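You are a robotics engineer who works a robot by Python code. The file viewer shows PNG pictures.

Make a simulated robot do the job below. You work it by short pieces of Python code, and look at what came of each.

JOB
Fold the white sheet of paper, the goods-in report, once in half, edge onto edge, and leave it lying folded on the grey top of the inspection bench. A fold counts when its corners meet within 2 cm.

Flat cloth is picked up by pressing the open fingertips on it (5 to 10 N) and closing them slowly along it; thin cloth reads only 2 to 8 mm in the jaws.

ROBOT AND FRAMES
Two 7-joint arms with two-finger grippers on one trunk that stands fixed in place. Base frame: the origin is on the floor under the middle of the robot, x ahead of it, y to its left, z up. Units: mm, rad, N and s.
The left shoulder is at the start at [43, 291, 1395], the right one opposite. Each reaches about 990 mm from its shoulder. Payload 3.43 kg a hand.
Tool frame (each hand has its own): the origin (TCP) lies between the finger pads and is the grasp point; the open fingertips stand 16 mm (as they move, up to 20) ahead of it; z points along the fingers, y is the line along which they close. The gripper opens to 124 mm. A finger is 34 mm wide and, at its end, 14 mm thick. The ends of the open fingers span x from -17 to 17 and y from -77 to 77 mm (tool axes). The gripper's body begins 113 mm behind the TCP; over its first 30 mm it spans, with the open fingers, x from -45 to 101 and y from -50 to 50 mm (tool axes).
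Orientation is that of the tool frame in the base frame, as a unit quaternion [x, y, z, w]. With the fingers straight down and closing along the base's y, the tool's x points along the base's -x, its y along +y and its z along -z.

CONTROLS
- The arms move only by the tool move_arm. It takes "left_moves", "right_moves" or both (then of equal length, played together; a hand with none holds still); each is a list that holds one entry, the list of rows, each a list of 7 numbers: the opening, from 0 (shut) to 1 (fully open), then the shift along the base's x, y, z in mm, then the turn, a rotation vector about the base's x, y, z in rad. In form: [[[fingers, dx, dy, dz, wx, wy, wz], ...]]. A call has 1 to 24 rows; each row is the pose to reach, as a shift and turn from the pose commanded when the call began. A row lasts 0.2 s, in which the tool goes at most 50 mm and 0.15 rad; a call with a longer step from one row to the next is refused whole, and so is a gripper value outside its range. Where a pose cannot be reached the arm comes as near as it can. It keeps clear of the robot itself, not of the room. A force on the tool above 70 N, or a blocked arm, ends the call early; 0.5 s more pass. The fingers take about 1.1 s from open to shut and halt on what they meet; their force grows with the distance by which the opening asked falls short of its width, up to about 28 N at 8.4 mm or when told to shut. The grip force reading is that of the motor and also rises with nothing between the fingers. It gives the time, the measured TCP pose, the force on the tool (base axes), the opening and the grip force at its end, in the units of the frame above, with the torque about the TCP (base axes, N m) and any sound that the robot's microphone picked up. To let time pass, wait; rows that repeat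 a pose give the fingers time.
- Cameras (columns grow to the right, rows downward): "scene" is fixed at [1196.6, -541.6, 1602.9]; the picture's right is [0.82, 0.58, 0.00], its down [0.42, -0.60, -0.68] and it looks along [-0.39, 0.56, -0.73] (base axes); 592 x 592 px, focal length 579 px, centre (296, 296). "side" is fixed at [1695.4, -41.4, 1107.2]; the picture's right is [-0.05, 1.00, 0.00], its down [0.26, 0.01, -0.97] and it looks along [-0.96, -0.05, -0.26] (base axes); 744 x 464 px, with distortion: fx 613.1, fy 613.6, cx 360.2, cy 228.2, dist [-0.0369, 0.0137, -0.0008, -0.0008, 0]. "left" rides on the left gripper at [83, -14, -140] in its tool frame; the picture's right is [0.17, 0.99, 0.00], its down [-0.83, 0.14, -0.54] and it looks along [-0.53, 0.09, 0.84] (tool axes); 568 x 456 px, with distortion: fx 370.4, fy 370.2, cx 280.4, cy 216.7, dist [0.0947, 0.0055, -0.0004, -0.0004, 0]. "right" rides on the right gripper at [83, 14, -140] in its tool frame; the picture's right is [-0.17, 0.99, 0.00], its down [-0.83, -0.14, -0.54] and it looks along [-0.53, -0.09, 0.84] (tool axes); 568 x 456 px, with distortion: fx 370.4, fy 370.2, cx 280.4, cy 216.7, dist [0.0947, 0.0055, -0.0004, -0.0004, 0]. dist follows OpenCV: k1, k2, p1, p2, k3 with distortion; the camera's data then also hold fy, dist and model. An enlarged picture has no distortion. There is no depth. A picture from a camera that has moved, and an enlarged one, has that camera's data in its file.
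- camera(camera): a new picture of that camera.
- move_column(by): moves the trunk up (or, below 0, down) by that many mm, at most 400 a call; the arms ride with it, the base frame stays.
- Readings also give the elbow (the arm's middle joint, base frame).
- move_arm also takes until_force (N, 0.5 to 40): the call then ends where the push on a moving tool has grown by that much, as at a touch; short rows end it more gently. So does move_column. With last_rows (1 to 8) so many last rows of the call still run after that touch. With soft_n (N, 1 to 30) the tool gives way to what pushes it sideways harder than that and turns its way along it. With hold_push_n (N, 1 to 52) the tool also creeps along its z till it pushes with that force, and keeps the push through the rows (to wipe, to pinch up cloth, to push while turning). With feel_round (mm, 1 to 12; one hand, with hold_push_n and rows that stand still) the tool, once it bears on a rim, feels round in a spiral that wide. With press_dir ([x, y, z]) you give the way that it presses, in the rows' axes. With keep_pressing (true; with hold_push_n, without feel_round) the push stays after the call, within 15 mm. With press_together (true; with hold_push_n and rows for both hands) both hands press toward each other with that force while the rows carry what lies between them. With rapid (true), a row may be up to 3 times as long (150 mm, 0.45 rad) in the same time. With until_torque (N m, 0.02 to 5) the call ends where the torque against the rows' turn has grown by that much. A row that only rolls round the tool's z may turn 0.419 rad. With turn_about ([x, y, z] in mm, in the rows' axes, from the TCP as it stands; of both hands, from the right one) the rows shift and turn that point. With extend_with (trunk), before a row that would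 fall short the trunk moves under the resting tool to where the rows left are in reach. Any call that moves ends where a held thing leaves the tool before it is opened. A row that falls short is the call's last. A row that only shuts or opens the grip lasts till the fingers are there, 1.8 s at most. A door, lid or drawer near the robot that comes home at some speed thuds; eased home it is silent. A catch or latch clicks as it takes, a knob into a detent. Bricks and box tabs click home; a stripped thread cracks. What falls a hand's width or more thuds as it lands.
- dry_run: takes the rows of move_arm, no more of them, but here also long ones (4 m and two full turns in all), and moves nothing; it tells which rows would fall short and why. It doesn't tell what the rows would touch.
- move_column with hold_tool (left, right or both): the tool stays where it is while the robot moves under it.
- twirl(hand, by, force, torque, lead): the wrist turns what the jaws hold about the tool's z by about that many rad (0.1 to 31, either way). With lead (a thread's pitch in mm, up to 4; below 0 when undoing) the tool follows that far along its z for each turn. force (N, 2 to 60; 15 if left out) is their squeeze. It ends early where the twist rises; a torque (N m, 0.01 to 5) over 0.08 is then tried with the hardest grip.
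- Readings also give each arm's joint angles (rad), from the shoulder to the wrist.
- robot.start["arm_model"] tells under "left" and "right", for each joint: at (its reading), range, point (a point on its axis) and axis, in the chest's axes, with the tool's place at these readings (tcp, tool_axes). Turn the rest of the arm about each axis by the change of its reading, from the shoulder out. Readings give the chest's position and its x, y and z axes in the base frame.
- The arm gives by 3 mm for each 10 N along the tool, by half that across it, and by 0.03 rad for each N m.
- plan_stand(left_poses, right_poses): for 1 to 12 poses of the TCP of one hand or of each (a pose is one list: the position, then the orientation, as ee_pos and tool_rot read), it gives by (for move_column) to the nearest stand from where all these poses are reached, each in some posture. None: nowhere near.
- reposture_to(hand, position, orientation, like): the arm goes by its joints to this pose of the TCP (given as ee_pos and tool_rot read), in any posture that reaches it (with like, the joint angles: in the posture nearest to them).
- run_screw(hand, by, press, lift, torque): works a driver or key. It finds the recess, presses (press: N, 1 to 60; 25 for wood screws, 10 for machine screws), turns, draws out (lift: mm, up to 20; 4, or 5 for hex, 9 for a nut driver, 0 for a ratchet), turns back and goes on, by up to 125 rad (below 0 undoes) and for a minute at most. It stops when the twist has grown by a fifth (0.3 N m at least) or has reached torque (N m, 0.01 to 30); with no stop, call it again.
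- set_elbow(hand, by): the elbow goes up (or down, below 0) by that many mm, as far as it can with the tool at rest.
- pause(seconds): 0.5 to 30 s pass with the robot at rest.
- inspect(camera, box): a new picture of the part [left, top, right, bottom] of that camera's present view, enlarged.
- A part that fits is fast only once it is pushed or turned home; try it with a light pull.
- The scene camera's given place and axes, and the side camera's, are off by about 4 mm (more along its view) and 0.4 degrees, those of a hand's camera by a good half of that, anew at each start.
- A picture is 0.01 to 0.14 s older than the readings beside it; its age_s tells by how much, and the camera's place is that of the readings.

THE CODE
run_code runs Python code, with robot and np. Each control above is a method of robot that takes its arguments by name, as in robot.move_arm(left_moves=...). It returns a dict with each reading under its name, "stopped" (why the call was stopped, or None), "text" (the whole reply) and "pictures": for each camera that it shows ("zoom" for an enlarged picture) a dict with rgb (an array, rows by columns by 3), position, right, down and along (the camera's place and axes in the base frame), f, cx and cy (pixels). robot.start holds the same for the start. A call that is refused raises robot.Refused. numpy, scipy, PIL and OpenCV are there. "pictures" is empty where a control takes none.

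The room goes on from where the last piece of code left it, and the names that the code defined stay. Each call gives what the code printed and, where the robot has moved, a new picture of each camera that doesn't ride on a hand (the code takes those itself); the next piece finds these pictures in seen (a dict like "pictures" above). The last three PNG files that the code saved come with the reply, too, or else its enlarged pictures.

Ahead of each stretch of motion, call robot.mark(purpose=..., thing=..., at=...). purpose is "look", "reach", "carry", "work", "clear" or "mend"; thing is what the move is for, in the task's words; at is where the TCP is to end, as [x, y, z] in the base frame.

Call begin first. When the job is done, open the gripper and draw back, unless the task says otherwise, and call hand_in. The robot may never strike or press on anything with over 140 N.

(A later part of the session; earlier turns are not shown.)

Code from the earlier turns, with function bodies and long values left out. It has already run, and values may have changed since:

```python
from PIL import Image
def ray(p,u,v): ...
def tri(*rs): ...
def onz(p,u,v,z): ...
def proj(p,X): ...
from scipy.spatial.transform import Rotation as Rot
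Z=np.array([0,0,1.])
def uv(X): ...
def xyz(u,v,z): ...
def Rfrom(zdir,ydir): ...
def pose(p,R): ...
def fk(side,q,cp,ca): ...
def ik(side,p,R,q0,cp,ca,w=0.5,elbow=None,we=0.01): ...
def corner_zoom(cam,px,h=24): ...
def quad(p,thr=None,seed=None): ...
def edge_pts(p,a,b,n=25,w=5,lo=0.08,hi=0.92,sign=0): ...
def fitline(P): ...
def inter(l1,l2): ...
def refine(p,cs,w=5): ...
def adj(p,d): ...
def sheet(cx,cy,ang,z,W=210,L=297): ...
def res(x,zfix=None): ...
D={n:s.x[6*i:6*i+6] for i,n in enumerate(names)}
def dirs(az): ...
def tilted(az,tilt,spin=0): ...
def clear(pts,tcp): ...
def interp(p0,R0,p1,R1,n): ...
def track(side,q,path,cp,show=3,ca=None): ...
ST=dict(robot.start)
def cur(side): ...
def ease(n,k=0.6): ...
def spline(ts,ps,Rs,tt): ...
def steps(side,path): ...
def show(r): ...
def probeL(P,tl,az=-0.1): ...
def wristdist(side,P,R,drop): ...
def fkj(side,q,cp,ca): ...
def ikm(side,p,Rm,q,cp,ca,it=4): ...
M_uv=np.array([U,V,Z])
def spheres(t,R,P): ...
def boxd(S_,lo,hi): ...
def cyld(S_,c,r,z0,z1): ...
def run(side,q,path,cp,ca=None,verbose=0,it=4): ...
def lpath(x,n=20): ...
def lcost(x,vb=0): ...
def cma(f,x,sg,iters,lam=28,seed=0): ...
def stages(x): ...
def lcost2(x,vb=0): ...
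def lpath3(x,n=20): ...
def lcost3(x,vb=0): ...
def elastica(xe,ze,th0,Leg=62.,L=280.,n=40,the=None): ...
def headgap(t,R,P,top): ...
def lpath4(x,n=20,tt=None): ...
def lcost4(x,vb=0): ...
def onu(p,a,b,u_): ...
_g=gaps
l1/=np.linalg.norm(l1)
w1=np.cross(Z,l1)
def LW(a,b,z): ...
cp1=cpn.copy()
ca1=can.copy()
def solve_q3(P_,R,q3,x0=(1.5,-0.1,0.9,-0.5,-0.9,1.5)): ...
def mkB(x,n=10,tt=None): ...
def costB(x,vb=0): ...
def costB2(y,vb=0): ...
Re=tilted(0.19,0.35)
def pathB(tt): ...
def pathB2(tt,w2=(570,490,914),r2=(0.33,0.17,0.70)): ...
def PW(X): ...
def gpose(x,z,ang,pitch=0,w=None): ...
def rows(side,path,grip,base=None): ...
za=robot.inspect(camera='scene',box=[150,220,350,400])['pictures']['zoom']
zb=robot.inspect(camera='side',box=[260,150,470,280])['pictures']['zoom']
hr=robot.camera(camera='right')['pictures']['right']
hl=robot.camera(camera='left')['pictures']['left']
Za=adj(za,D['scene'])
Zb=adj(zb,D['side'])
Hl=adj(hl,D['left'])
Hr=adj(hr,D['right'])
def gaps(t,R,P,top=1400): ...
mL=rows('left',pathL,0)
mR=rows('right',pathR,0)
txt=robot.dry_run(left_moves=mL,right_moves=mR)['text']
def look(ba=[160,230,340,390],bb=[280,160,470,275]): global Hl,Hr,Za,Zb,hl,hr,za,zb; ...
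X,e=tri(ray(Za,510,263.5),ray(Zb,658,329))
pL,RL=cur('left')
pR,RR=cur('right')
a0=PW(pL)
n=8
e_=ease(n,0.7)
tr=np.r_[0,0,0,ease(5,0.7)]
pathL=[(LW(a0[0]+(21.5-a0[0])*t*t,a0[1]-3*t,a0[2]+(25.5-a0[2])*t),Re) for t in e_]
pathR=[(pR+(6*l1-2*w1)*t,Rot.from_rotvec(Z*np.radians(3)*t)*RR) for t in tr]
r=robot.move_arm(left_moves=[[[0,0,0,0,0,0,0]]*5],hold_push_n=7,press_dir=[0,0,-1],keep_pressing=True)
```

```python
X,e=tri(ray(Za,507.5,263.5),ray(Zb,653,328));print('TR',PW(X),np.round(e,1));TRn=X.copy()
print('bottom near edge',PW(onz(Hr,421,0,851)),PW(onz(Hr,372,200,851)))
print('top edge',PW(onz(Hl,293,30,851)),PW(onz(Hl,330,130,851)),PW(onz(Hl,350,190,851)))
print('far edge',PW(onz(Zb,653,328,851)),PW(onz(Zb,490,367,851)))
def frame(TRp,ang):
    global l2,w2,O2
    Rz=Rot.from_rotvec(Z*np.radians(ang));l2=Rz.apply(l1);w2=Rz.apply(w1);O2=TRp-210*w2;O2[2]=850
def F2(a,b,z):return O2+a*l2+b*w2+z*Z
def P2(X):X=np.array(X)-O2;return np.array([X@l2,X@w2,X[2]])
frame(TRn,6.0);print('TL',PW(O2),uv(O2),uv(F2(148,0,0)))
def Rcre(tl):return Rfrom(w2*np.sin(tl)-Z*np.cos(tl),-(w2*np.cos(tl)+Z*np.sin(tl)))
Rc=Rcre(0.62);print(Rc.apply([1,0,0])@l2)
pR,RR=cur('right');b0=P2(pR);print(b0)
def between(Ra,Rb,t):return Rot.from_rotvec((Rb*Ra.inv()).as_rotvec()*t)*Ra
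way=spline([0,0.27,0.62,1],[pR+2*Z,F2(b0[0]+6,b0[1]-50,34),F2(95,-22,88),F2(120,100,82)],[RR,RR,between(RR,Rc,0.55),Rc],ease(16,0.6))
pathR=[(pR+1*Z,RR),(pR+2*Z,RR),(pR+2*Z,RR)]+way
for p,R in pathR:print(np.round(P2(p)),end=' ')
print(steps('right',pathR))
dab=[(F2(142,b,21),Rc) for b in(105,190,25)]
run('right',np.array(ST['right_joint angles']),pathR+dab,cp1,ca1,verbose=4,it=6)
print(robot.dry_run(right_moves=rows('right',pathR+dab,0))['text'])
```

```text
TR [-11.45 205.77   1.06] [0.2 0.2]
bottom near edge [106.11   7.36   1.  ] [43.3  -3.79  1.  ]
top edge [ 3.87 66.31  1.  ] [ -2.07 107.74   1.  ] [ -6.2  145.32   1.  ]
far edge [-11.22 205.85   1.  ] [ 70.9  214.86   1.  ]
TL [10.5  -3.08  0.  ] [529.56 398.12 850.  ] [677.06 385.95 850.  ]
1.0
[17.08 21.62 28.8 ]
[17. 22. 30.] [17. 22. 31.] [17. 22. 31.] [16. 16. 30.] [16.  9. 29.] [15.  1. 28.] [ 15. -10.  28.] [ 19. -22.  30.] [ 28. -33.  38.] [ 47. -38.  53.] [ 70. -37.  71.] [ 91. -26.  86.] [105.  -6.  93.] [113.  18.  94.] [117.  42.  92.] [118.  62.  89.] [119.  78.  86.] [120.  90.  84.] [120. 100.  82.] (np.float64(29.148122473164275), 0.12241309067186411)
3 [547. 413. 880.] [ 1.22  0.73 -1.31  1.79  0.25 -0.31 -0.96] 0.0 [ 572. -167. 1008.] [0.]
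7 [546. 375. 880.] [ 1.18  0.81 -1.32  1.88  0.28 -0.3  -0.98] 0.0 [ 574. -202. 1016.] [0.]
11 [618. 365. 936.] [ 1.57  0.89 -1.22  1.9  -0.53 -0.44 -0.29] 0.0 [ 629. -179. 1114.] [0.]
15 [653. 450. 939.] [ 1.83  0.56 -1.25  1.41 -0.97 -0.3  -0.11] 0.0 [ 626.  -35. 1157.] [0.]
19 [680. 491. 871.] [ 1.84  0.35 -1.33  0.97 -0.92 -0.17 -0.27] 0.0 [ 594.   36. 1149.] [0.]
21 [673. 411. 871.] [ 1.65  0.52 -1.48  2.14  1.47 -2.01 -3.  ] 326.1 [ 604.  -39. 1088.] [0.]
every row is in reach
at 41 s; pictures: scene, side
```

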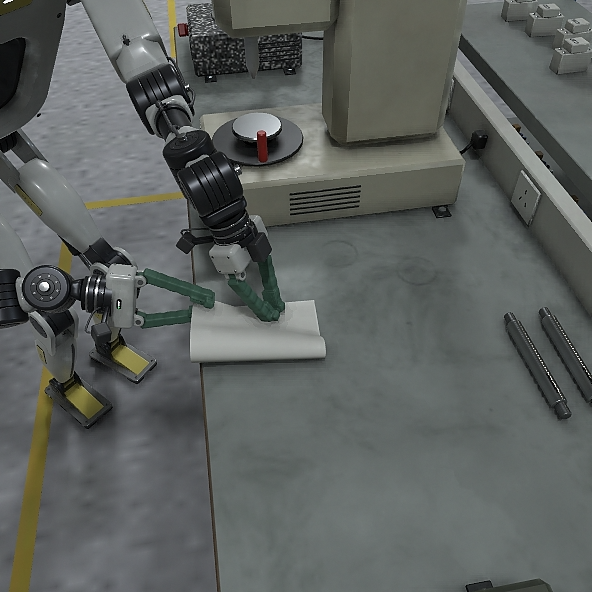

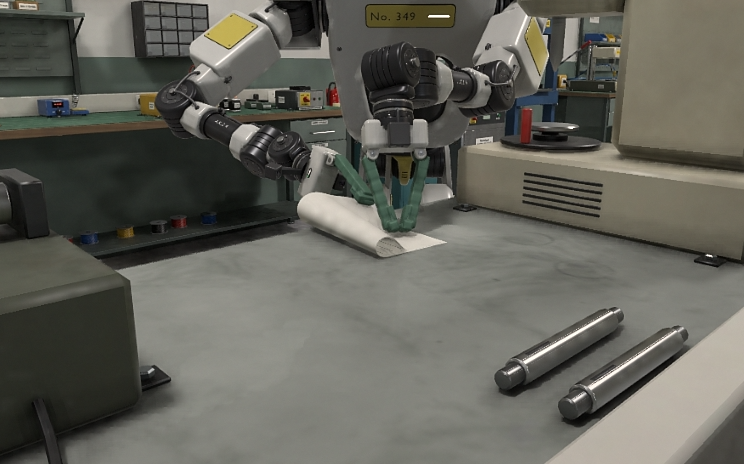

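```python
way=spline([0,0.17,0.32,0.64,1],[pR+2*Z,F2(b0[0],b0[1]-36,31.5),F2(b0[0]+12,b0[1]-60,38),F2(95,-26,88),F2(120,100,82)],[RR,RR,between(RR,Rc,0.06),between(RR,Rc,0.55),Rc],ease(17,0.6))
pathR=[(pR+1*Z,RR),(pR+2*Z,RR),(pR+2*Z,RR)]+way
for p,R in pathR:print(np.round(P2(p)),end=' ')
print(steps('right',pathR))
robot.mark(purpose='reach',thing='bend of the folded sheet of paper, to crease it',at=[float(a) for a in pathR[-1][0]])
r=robot.move_arm(right_moves=rows('right',pathR,[0.08]*12+[0]*8));show(r);look()
```

```text
[17. 22. 30.] [17. 22. 31.] [17. 22. 31.] [17. 16. 31.] [16. 10. 31.] [16.  2. 31.] [16. -8. 31.] [ 18. -21.  32.] [ 24. -33.  35.] [ 36. -42.  43.] [ 55. -46.  58.] [ 76. -40.  75.] [ 95. -26.  88.] [106.  -5.  93.] [113.  19.  94.] [116.  43.  92.] [118.  62.  89.] [119.  78.  86.] [120.  90.  84.] [120. 100.  82.] (np.float64(27.85318318671405), 0.1131091378199846)
stopped None t 45.1
left uv [565.8 526.  870.3] F [1.0, 0.6, 6.8] T [-0.02, 0.04, -0.01] open 0.2 25.7 q [1.499, -0.339, -0.511, 0.798, 0.075, -1.529, 0.709] elbow [ 173.  384. 1061.]
right uv [657.7 487.4 931.9] F [-0.6, -0.5, 0.6] T [0.03, -0.03, -0.03] open 0.1 25.9 q [1.906, 0.393, -1.292, 1.138, -1.037, -0.225, -0.127] elbow [ 607.   26. 1173.]
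{'left_still pressing with': 7, "right joints allow a turn about the tool's z of": [3.142, -2.618]}
at 45 s; pictures: scene, side, za.png, zb.png, hands.png
```

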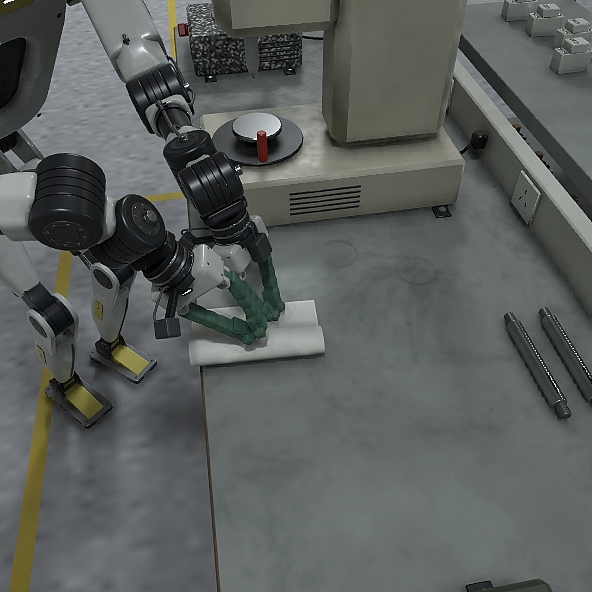

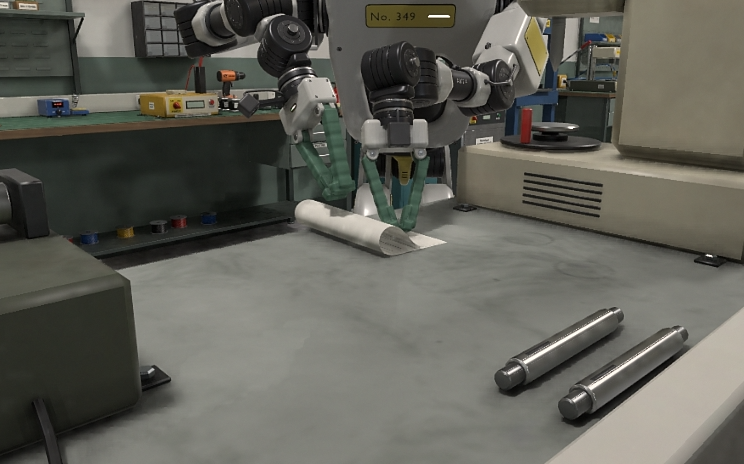

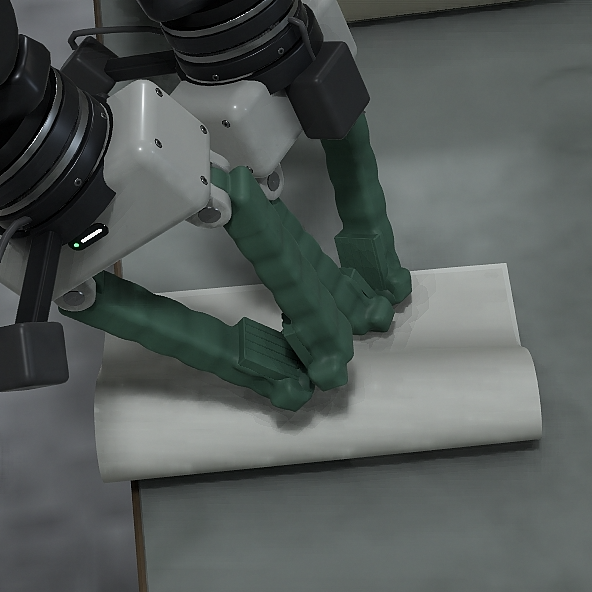

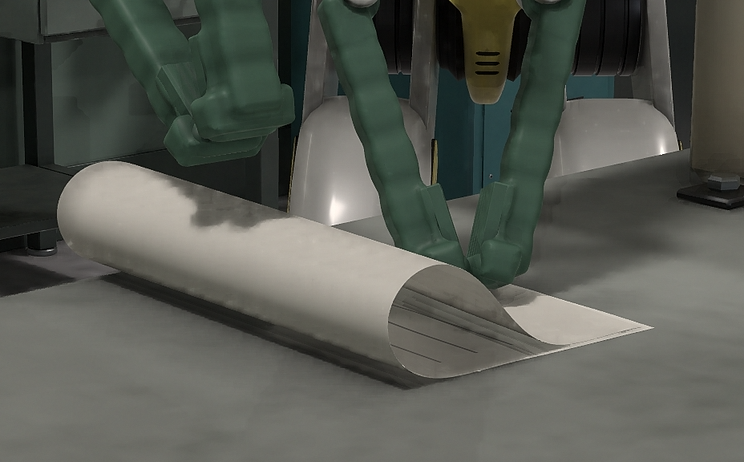

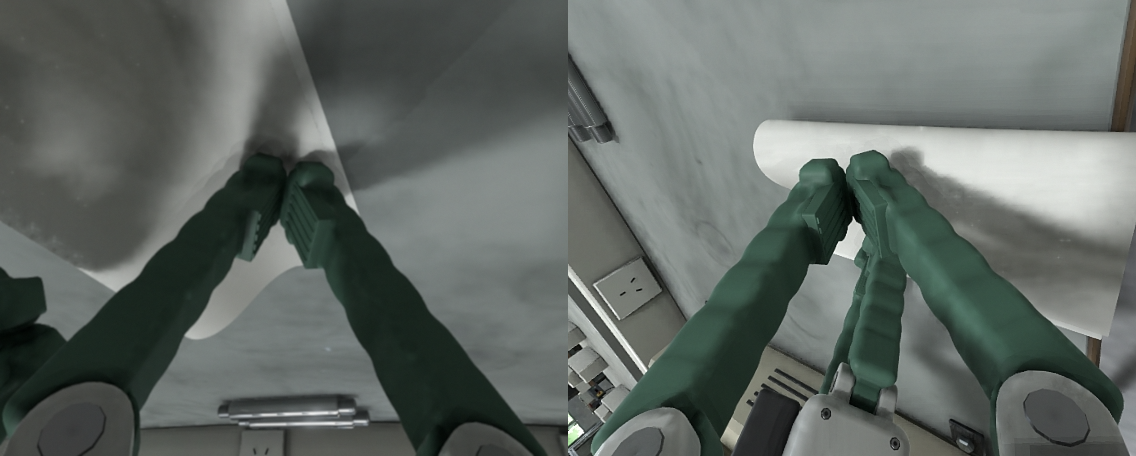

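```python
z3=robot.inspect(camera='right',box=[470,270,568,360])['pictures']['zoom']
z4=robot.inspect(camera='scene',box=[285,285,335,335])['pictures']['zoom']
def onw(p,a,b,wv):
    o,d=ray(p,a,b);return P2(o+d*(wv-(o-O2)@w2)/(d@w2))
for px in[(653,328),(560,344),(520,320),(485,285),(440,265),(405,285),(388,325),(397,362),(425,378),(470,372)]:print(onw(Zb,*px,209))
print(P2(onz(Hr,1107-568,340,851)),P2(ST['left_ee_pos']))
```

```text
[ -0.83 209.     0.56]
[ 47.37 209.     2.9 ]
[ 67.56 209.    15.61]
[ 84.8 209.   31.6]
[105.98 209.    42.34]
[121.76 209.    37.67]
[129.18 209.    24.52]
[124.96 209.    10.33]
[112.11 209.     2.04]
[ 91.1  209.     0.31]
[ 2.61 -1.16  1.  ] [ 25.56 130.44  20.3 ]
at 45 s; pictures: 175_zoom.png, 176_zoom.png
```

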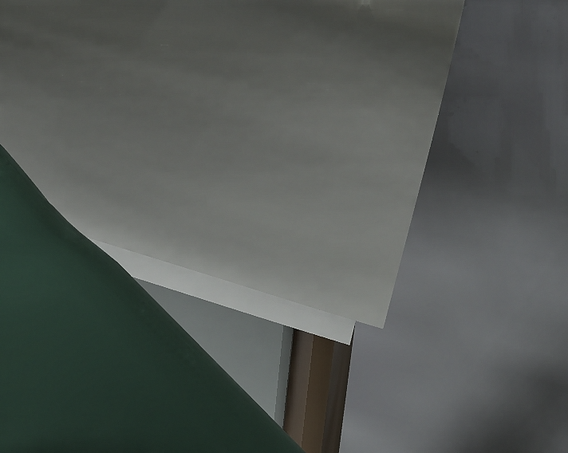

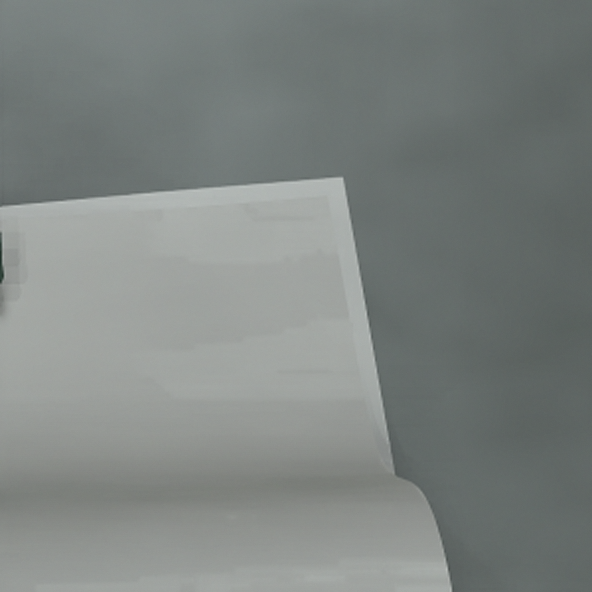

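```python
pR,RR=cur('right');b0=P2(pR);print(b0)
pathR=spline([0,0.3,0.7,1],[pR,F2(119,112,63),F2(133,116,38),F2(141,116,26)],[RR,Rc,Rc,Rc],ease(10,0.6))
robot.mark(purpose='work',thing='crease the fold of the sheet of paper',at=[float(a) for a in F2(141,116,21)])
r=robot.move_arm(right_moves=rows('right',pathR,0));show(r)
r=robot.move_arm(right_moves=[[[0,0,0,0,0,0,0]]*6],hold_push_n=12,press_dir=[0,0,-1]);show(r);print(P2(ST['right_ee_pos']));look([160,250,350,410],[260,170,470,285])
```

```text
[120.34  99.53  81.9 ]
stopped None t 47.3
left uv [565.7 526.1 870.3] F [1.1, 0.2, 7.5] T [0.0, 0.03, -0.03] open 0.2 26.4 q [1.499, -0.339, -0.511, 0.798, 0.075, -1.529, 0.709] elbow [ 173.  384. 1061.]
right uv [680.  502.  878.4] F [-0.3, 0.4, 0.6] T [0.03, 0.02, -0.01] open 0.1 25.6 q [1.859, 0.319, -1.335, 0.925, -0.925, -0.157, -0.269] elbow [ 589.   50. 1156.]
{'left_still pressing with': 7, "right joints allow a turn about the tool's z of": [4.712, -3.491]}
stopped None t 48.8
left uv [565.4 525.8 870.3] F [-0.2, 0.0, 7.2] T [-0.02, 0.01, 0.0] open 0.2 26.4 q [1.499, -0.339, -0.511, 0.792, 0.075, -1.524, 0.709] elbow [ 173.  384. 1061.]
right uv [679.2 502.3 867.5] F [-0.5, -2.0, 12.8] T [-0.01, 0.08, 0.03] open 0.1 25.8 q [1.843, 0.316, -1.339, 0.913, -0.901, -0.155, -0.284] elbow [ 591.   49. 1149.]
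{'left_mean force': [0.81, 0.14, 6.38], 'left_still pressing with': 7, 'right_mean force': [-0.33, -0.71, 6.65], "right joints allow a turn about the tool's z of": [4.712, -3.491]}
[140.61 116.17  17.5 ]
at 49 s; pictures: scene, side, za.png, zb.png, hands.png
```

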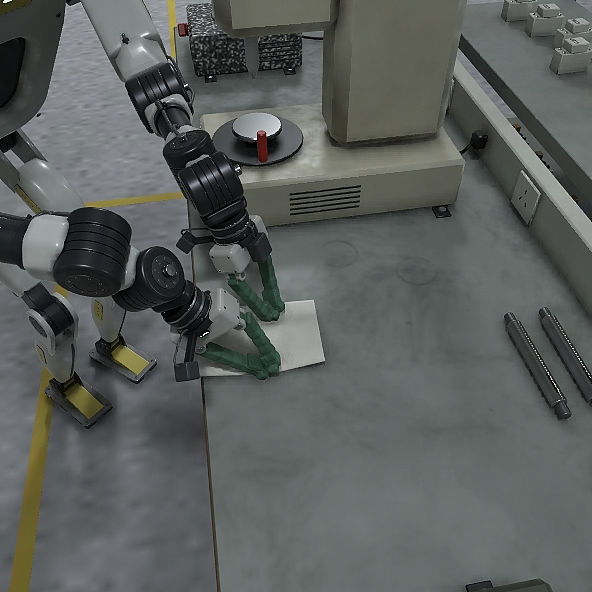

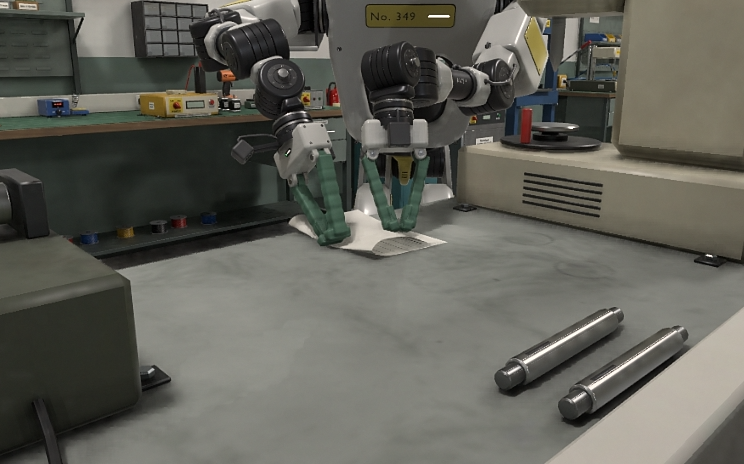

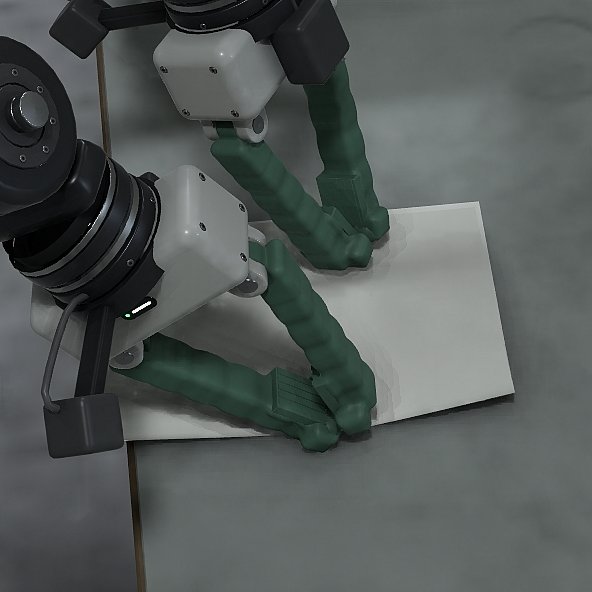

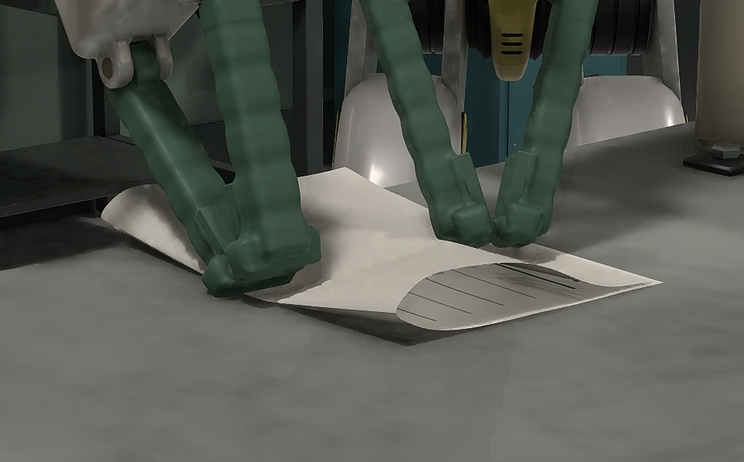

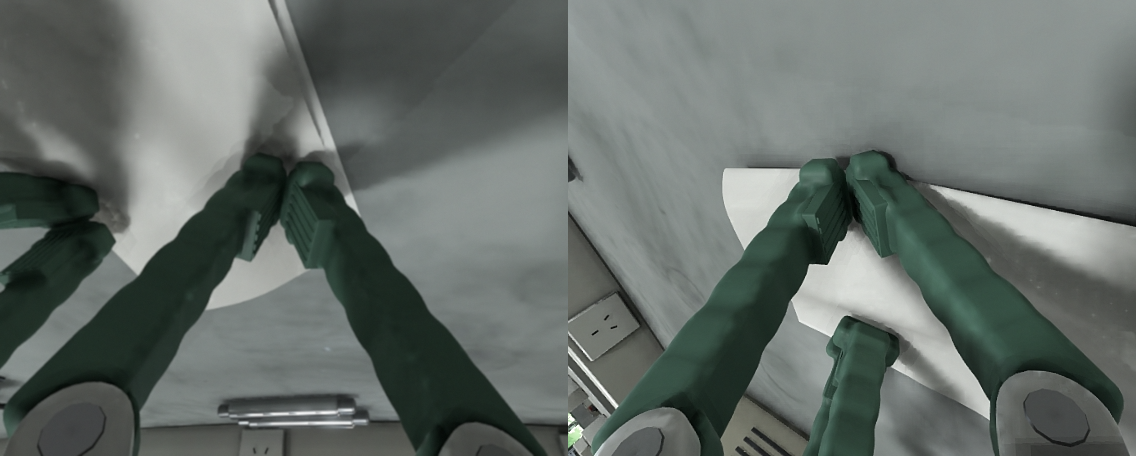

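```python
def hop(b,lift=24,lc=142,back=7,R=None,n=7,force=12,zend=23.0):
    pR,RR=cur('right');b0=P2(pR);R=RR if R is None else R
    path=spline([0,0.3,0.68,1],[pR,F2(b0[0]-0.3*back,b0[1]+0.14*(b-b0[1]),19+lift*0.85),F2(lc-back,b0[1]+0.9*(b-b0[1]),19+lift*0.9),F2(lc,b,zend)],[RR,between(RR,R,0.2),between(RR,R,0.9),R],ease(n,0.4))
    robot.mark(purpose='work',thing='crease the fold of the sheet of paper',at=[float(a) for a in F2(lc,b,19)])
    r=robot.move_arm(right_moves=rows('right',path,0))
    if r['stopped']:show(r);return False
    r=robot.move_arm(right_moves=[[[0,0,0,0,0,0,0]]*5],hold_push_n=force,press_dir=[0,0,-1]);ST.update({k:v for k,v in r.items() if k!='pictures'})
    print(r['stopped'],P2(r['right_ee_pos']),r['right_force'],r['left_force'],r.get('left_still pressing with'),r['right_joint angles']);return r['stopped'] is None
pR,RR=cur('right')
print(robot.dry_run(right_moves=rows('right',[(F2(140,157,40),Rc),(F2(142,157,17),Rc),(F2(135,195,48),Rcre(0.68)),(F2(142,196,15),Rcre(0.68))],0))['text'])
ok=hop(157,R=Rc)
look([160,250,350,410],[260,170,470,285])
```

```text
every row is in reach
None [141.41 158.1   17.7 ] [-2.2, -1.2, 12.0] [1.2, -2.1, 6.7] 7 [1.901, 0.117, -1.384, 0.538, -0.888, -0.017, -0.396]
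at 52 s; pictures: scene, side, za.png, zb.png, hands.png
```

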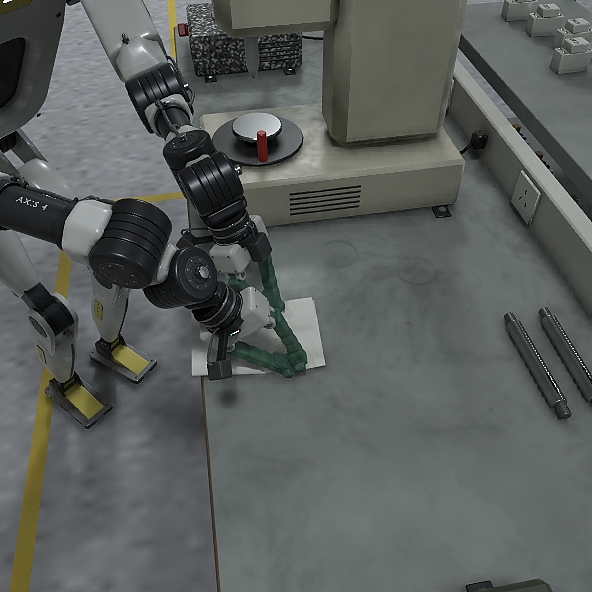

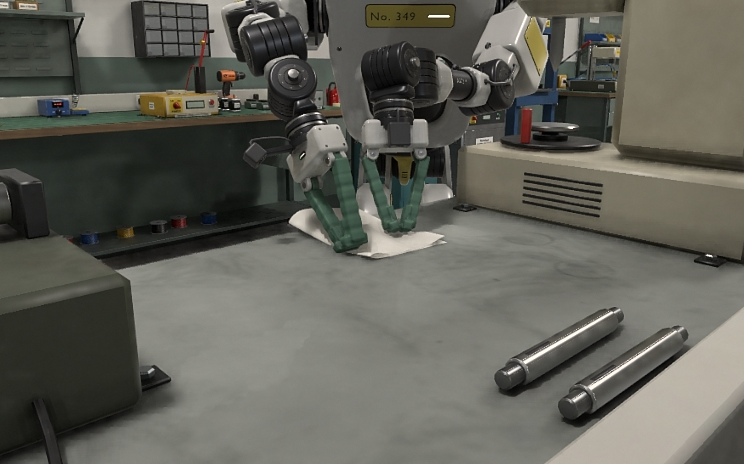

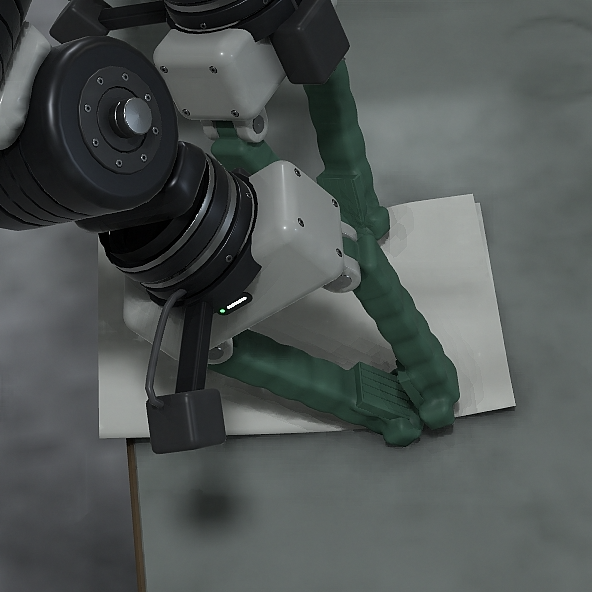

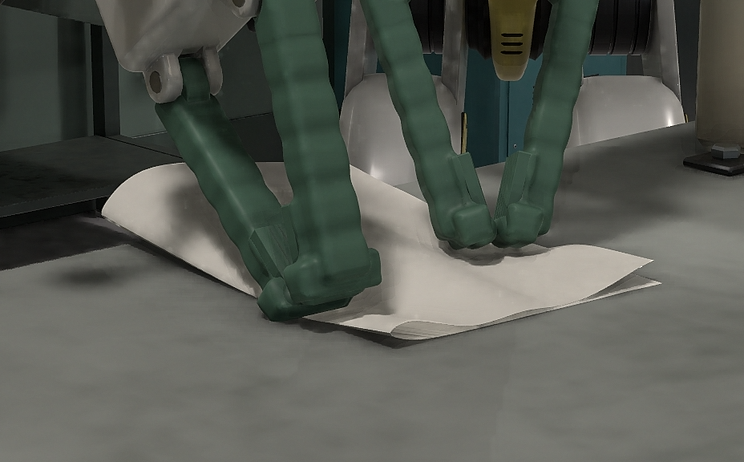

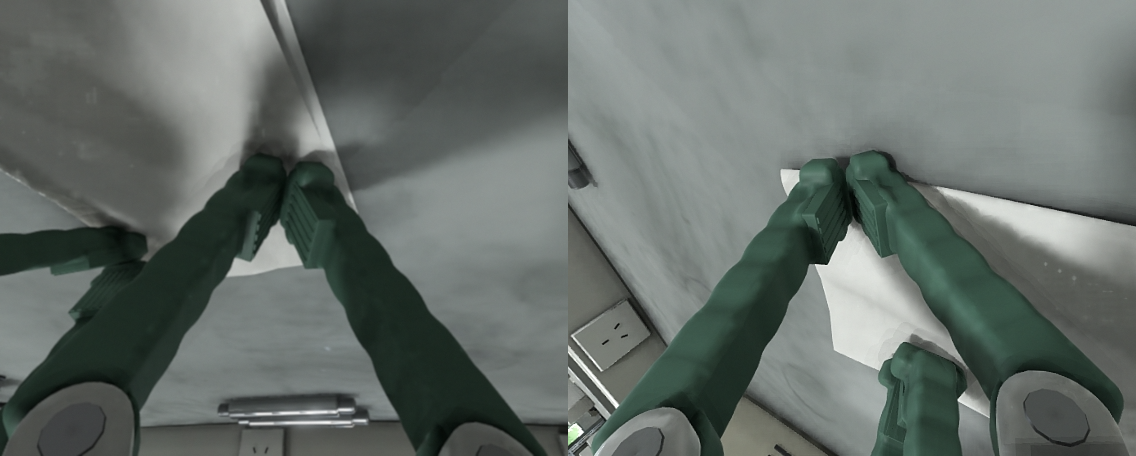

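```python
Rf=Rcre(0.76)
o=run('right',np.array(ST['right_joint angles']),interp(*cur('right'),F2(142,195,17),Rf,4),cp1,ca1,verbose=4)
ok=hop(195,R=Rf,lift=18,back=4,zend=22)
look([160,250,350,410],[260,170,470,285])
```

```text
3 [687. 581. 867.] [ 1.86  0.07 -1.37  0.45 -0.72  0.05 -0.45] 0.0 [ 529.  123. 1153.] [0.]
None [142.33 193.36  18.3 ] [-3.6, -0.6, 12.4] [1.3, 0.1, 6.5] 7 [1.864, 0.068, -1.372, 0.44, -0.723, 0.056, -0.456]
at 55 s; pictures: scene, side, za.png, zb.png, hands.png
```

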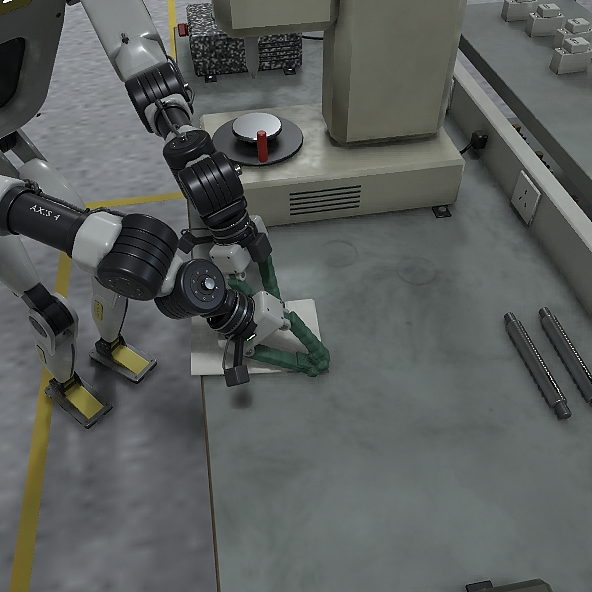

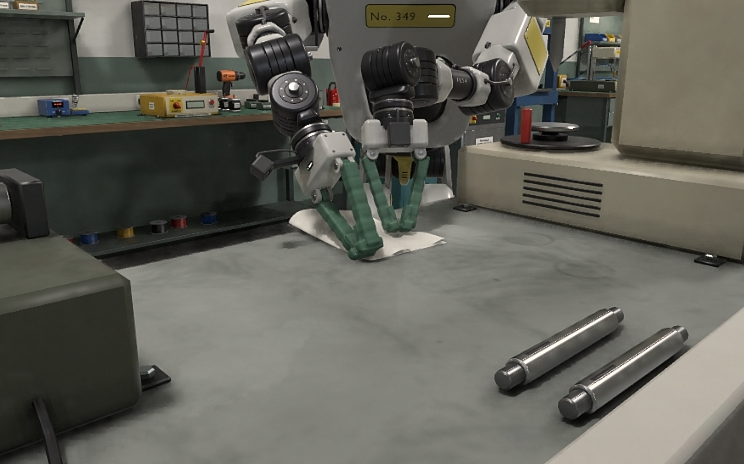

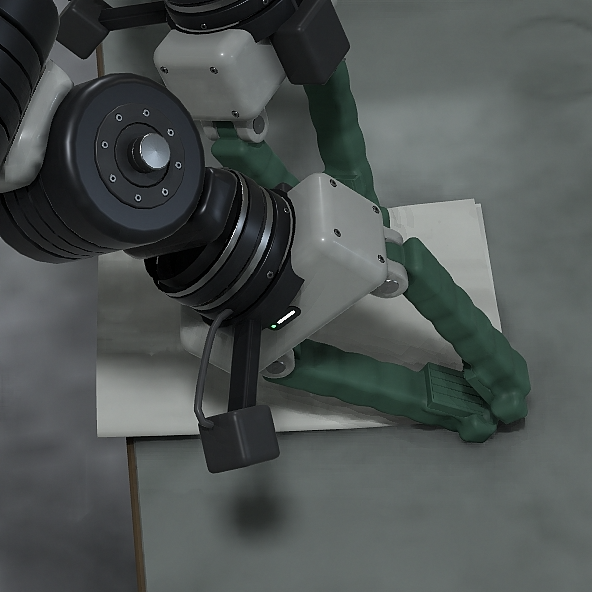

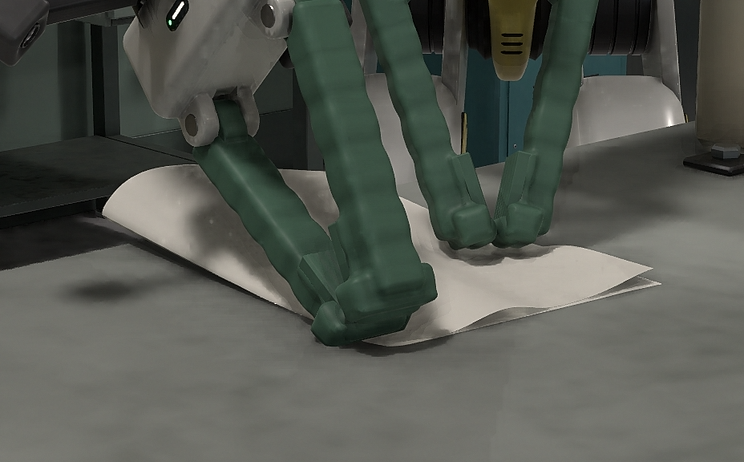

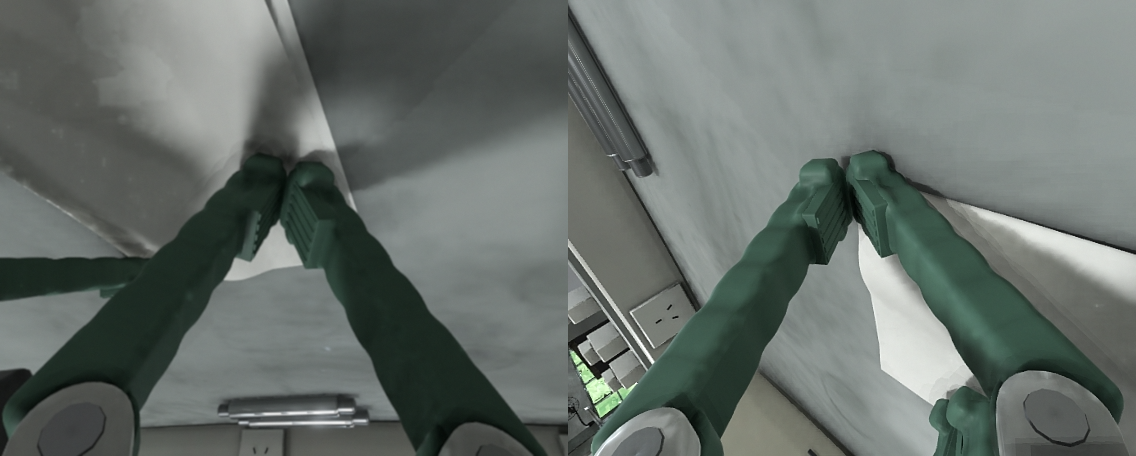

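```python
ok=hop(76,R=Rc,lift=34,back=6,n=10,zend=22)
look([150,250,350,410],[260,170,470,285])
Image.fromarray(zb['rgb']).save('zb_mid.png')
if ok:
    ok=hop(35,R=Rc,lift=24,back=5,n=7,zend=22)
    look([150,250,350,410],[260,170,470,285])
```

```text
None [141.03  75.83  18.8 ] [-0.5, -1.7, 11.9] [0.2, -0.4, 7.2] 7 [1.791, 0.442, -1.279, 1.121, -0.937, -0.227, -0.246]
None [144.03  35.14  18.7 ] [-1.4, -0.4, 12.5] [-0.6, -0.3, 7.9] 7 [1.752, 0.55, -1.248, 1.281, -0.967, -0.251, -0.202]
at 61 s; pictures: scene, side, za.png, zb.png, hands.png
```

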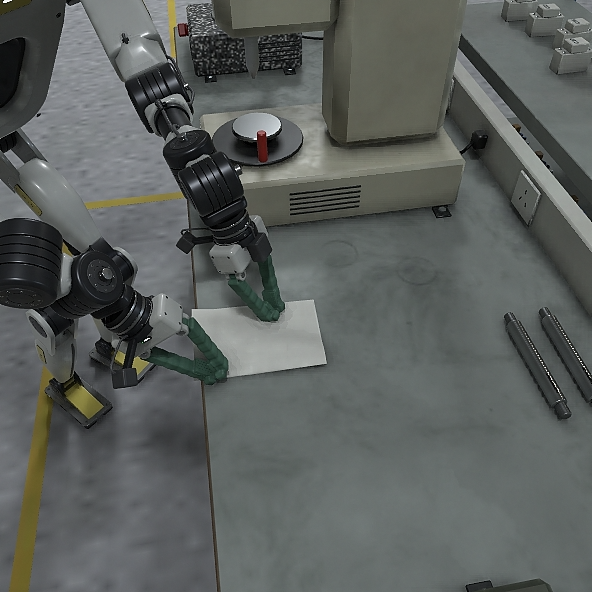

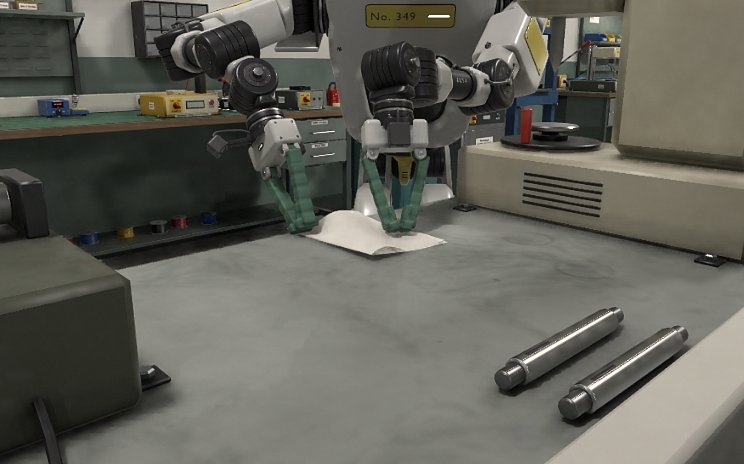

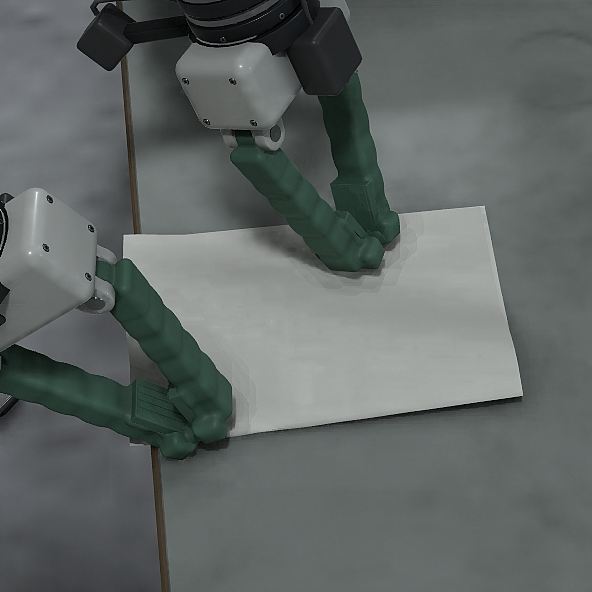

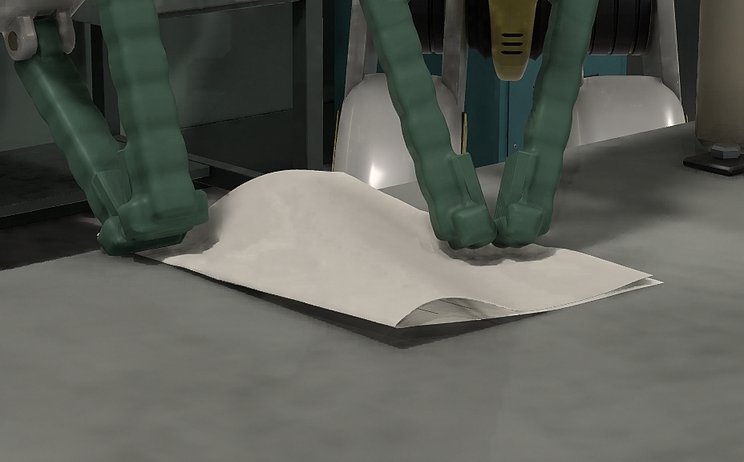

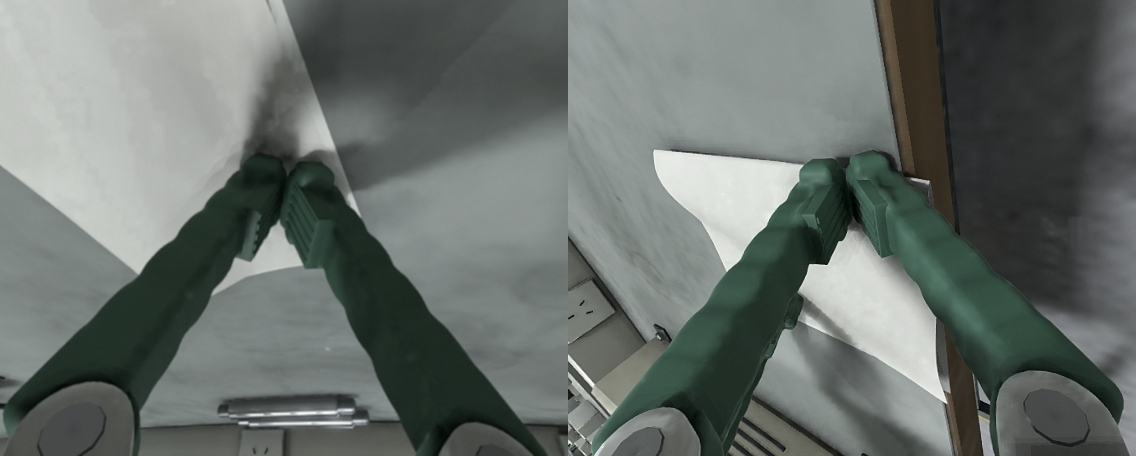

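```python
pL,RL=cur('left');a0=P2(pL)
pathL=[(F2(a0[0]-6*t*t,a0[1],a0[2]+42*t),RL) for t in ease(7,0.6)]
run('left',np.array(ST['left_joint angles']),pathL,cp1,ca1,verbose=7)
robot.mark(purpose='clear',thing='folded sheet of paper',at=[float(a) for a in pathL[-1][0]])
r=robot.move_arm(left_moves=rows('left',pathL,0));show(r);look([150,250,350,410],[260,170,470,285])
```

```text
6 [560. 526. 912.] [ 1.51 -0.33 -0.5   0.91  0.07 -1.64  0.69] 0.0 [ 173.  390. 1061.] [88. 86. 91. 47. 44. 83.]
stopped None t 63.6
left uv [560.9 527.1 907.4] F [0.8, 0.7, -0.5] T [-0.03, 0.02, 0.0] open 0.2 26.6 q [1.511, -0.328, -0.503, 0.888, 0.077, -1.627, 0.693] elbow [ 175.  390. 1063.]
right uv [675.1 421.4 869.2] F [-1.8, -1.3, 12.3] T [-0.02, 0.07, -0.02] open 0.1 25.3 q [1.752, 0.55, -1.248, 1.281, -0.967, -0.253, -0.201] elbow [ 618.  -41. 1131.]
{"left joints allow a turn about the tool's z of": [2.443, -0.524]}
at 64 s; pictures: scene, side, za.png, zb.png, hands.png
```

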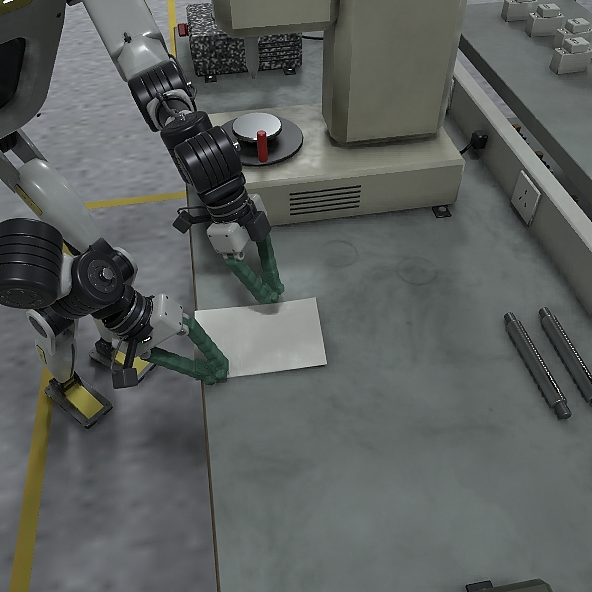

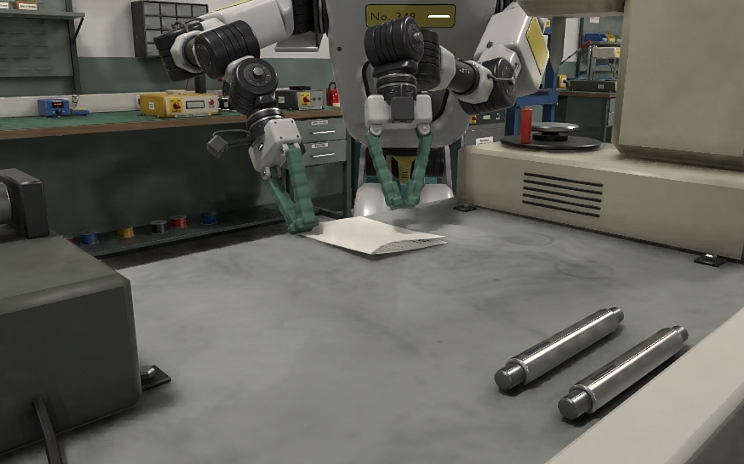

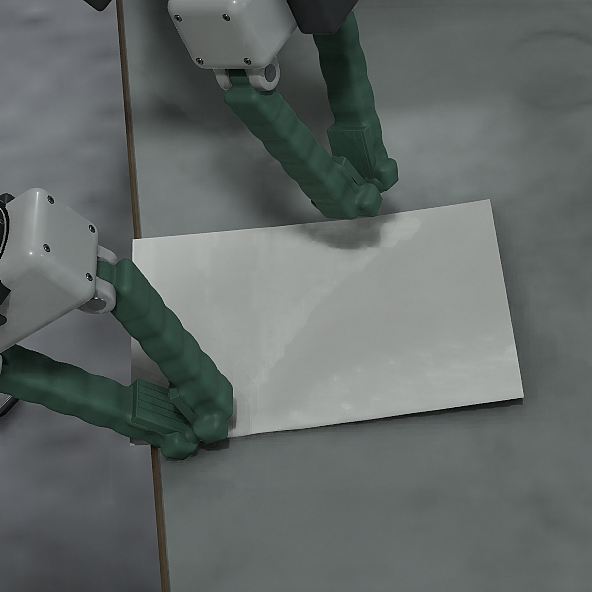

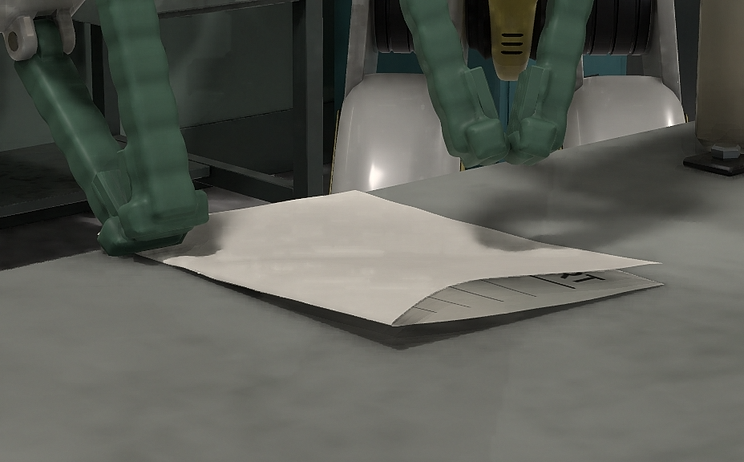

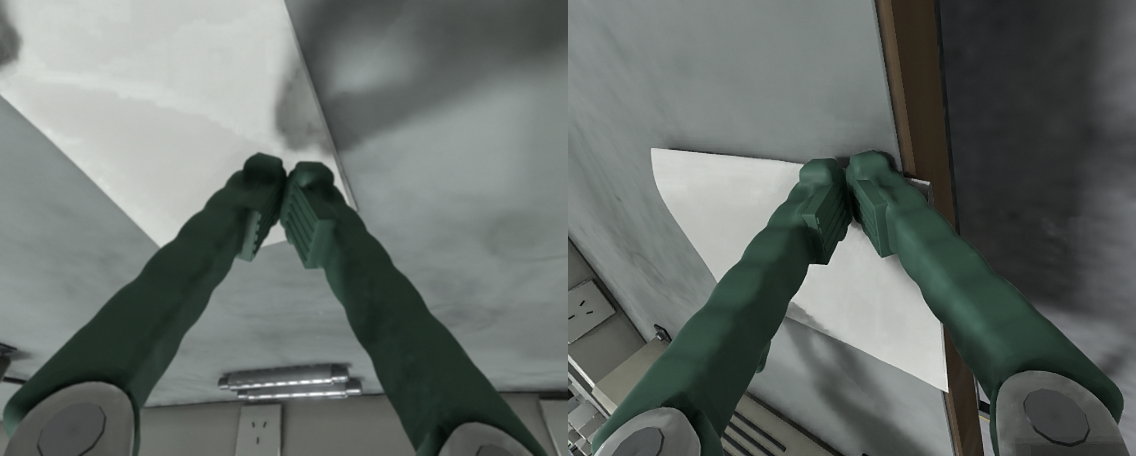

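```python
X,e=tri(ray(Za,490,199.5),ray(Zb,661.5,263));print('flap far corner',P2(X),np.round(e,1),'lower',P2(onz(Zb,664,284.5,851)))
X,e=tri(ray(Za,523,398),ray(Zb,391,325));print('crease far end',P2(X),np.round(e,1))
pR,RR=cur('right');dv=xyz(-42,52,0);dth=np.radians(4.5)
pathR=[(pR,RR)]*2+[(pR+dv*t,Rot.from_rotvec(Z*dth*t)*RR) for t in ease(9,0.8)]
# hand-to-hand room at the end of the slide
def body(p,R):
    g=[[x,y,z] for x in(-25,0,25) for y in(-50,-25,0,25,50) for z in(-113,-140,-165)]+[[-45,y,z] for y in(-18,18) for z in(-113,-150)]+[[x,y,-20-90*k] for x in(-15,15) for k in(0,.25,.5,.75,1) for y in(-22-28*k,22+28*k)]+[[50*np.cos(a),50*np.sin(a),z] for a in np.linspace(0,6.28,12) for z in(-200,-245,-290)]+[[x,y,z] for x in(65,101) for y in(-32,32) for z in(-120,-160)]
    return p+R.apply(np.array(g,float))
def handgap(L,R_):return np.linalg.norm(body(*L)[:,None]-body(*R_)[None],axis=2).min()
print(handgap(cur('left'),cur('right')),handgap(cur('left'),pathR[-1]))
```

```text
flap far corner [  2.5  211.75  10.69] [0.1 0.1] lower [  0.76 211.9    1.  ]
crease far end [147.62 212.98  11.  ] [0.3 0.3]
95.46804939560101 38.59450358018846
at 64 s; pictures: none, as the robot has not moved
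```

```python
dv=xyz(-28,52,0)
pathR=[(pR,RR)]*2+[(pR+dv*t,Rot.from_rotvec(Z*dth*t)*RR) for t in ease(9,0.8)]
print(handgap(cur('left'),pathR[-1]))
robot.mark(purpose='carry',thing='folded sheet of paper, back onto the grey top of the inspection bench',at=[float(a) for a in pathR[-1][0]])
r=robot.move_arm(right_moves=rows('right',pathR,0),hold_push_n=6,press_dir=[0,0,-1]);show(r);look([170,240,370,400],[280,170,500,295])
```

```text
50.79378829302379
stopped None t 66.0
left uv [561.2 527.9 905.5] F [0.4, 0.4, -0.1] T [-0.01, -0.04, -0.02] open 0.2 26.4 q [1.511, -0.328, -0.503, 0.885, 0.077, -1.627, 0.693] elbow [ 175.  390. 1063.]
right uv [649.1 473.1 869.6] F [-1.2, -1.0, 6.9] T [-0.02, 0.04, 0.01] open 0.1 25.3 q [1.792, 0.41, -1.271, 1.122, -0.97, -0.208, -0.278] elbow [ 603.   13. 1134.]
{"right joints allow a turn about the tool's z of": [4.363, -3.491]}
at 66 s; pictures: scene, side, za.png, zb.png, hands.png
```

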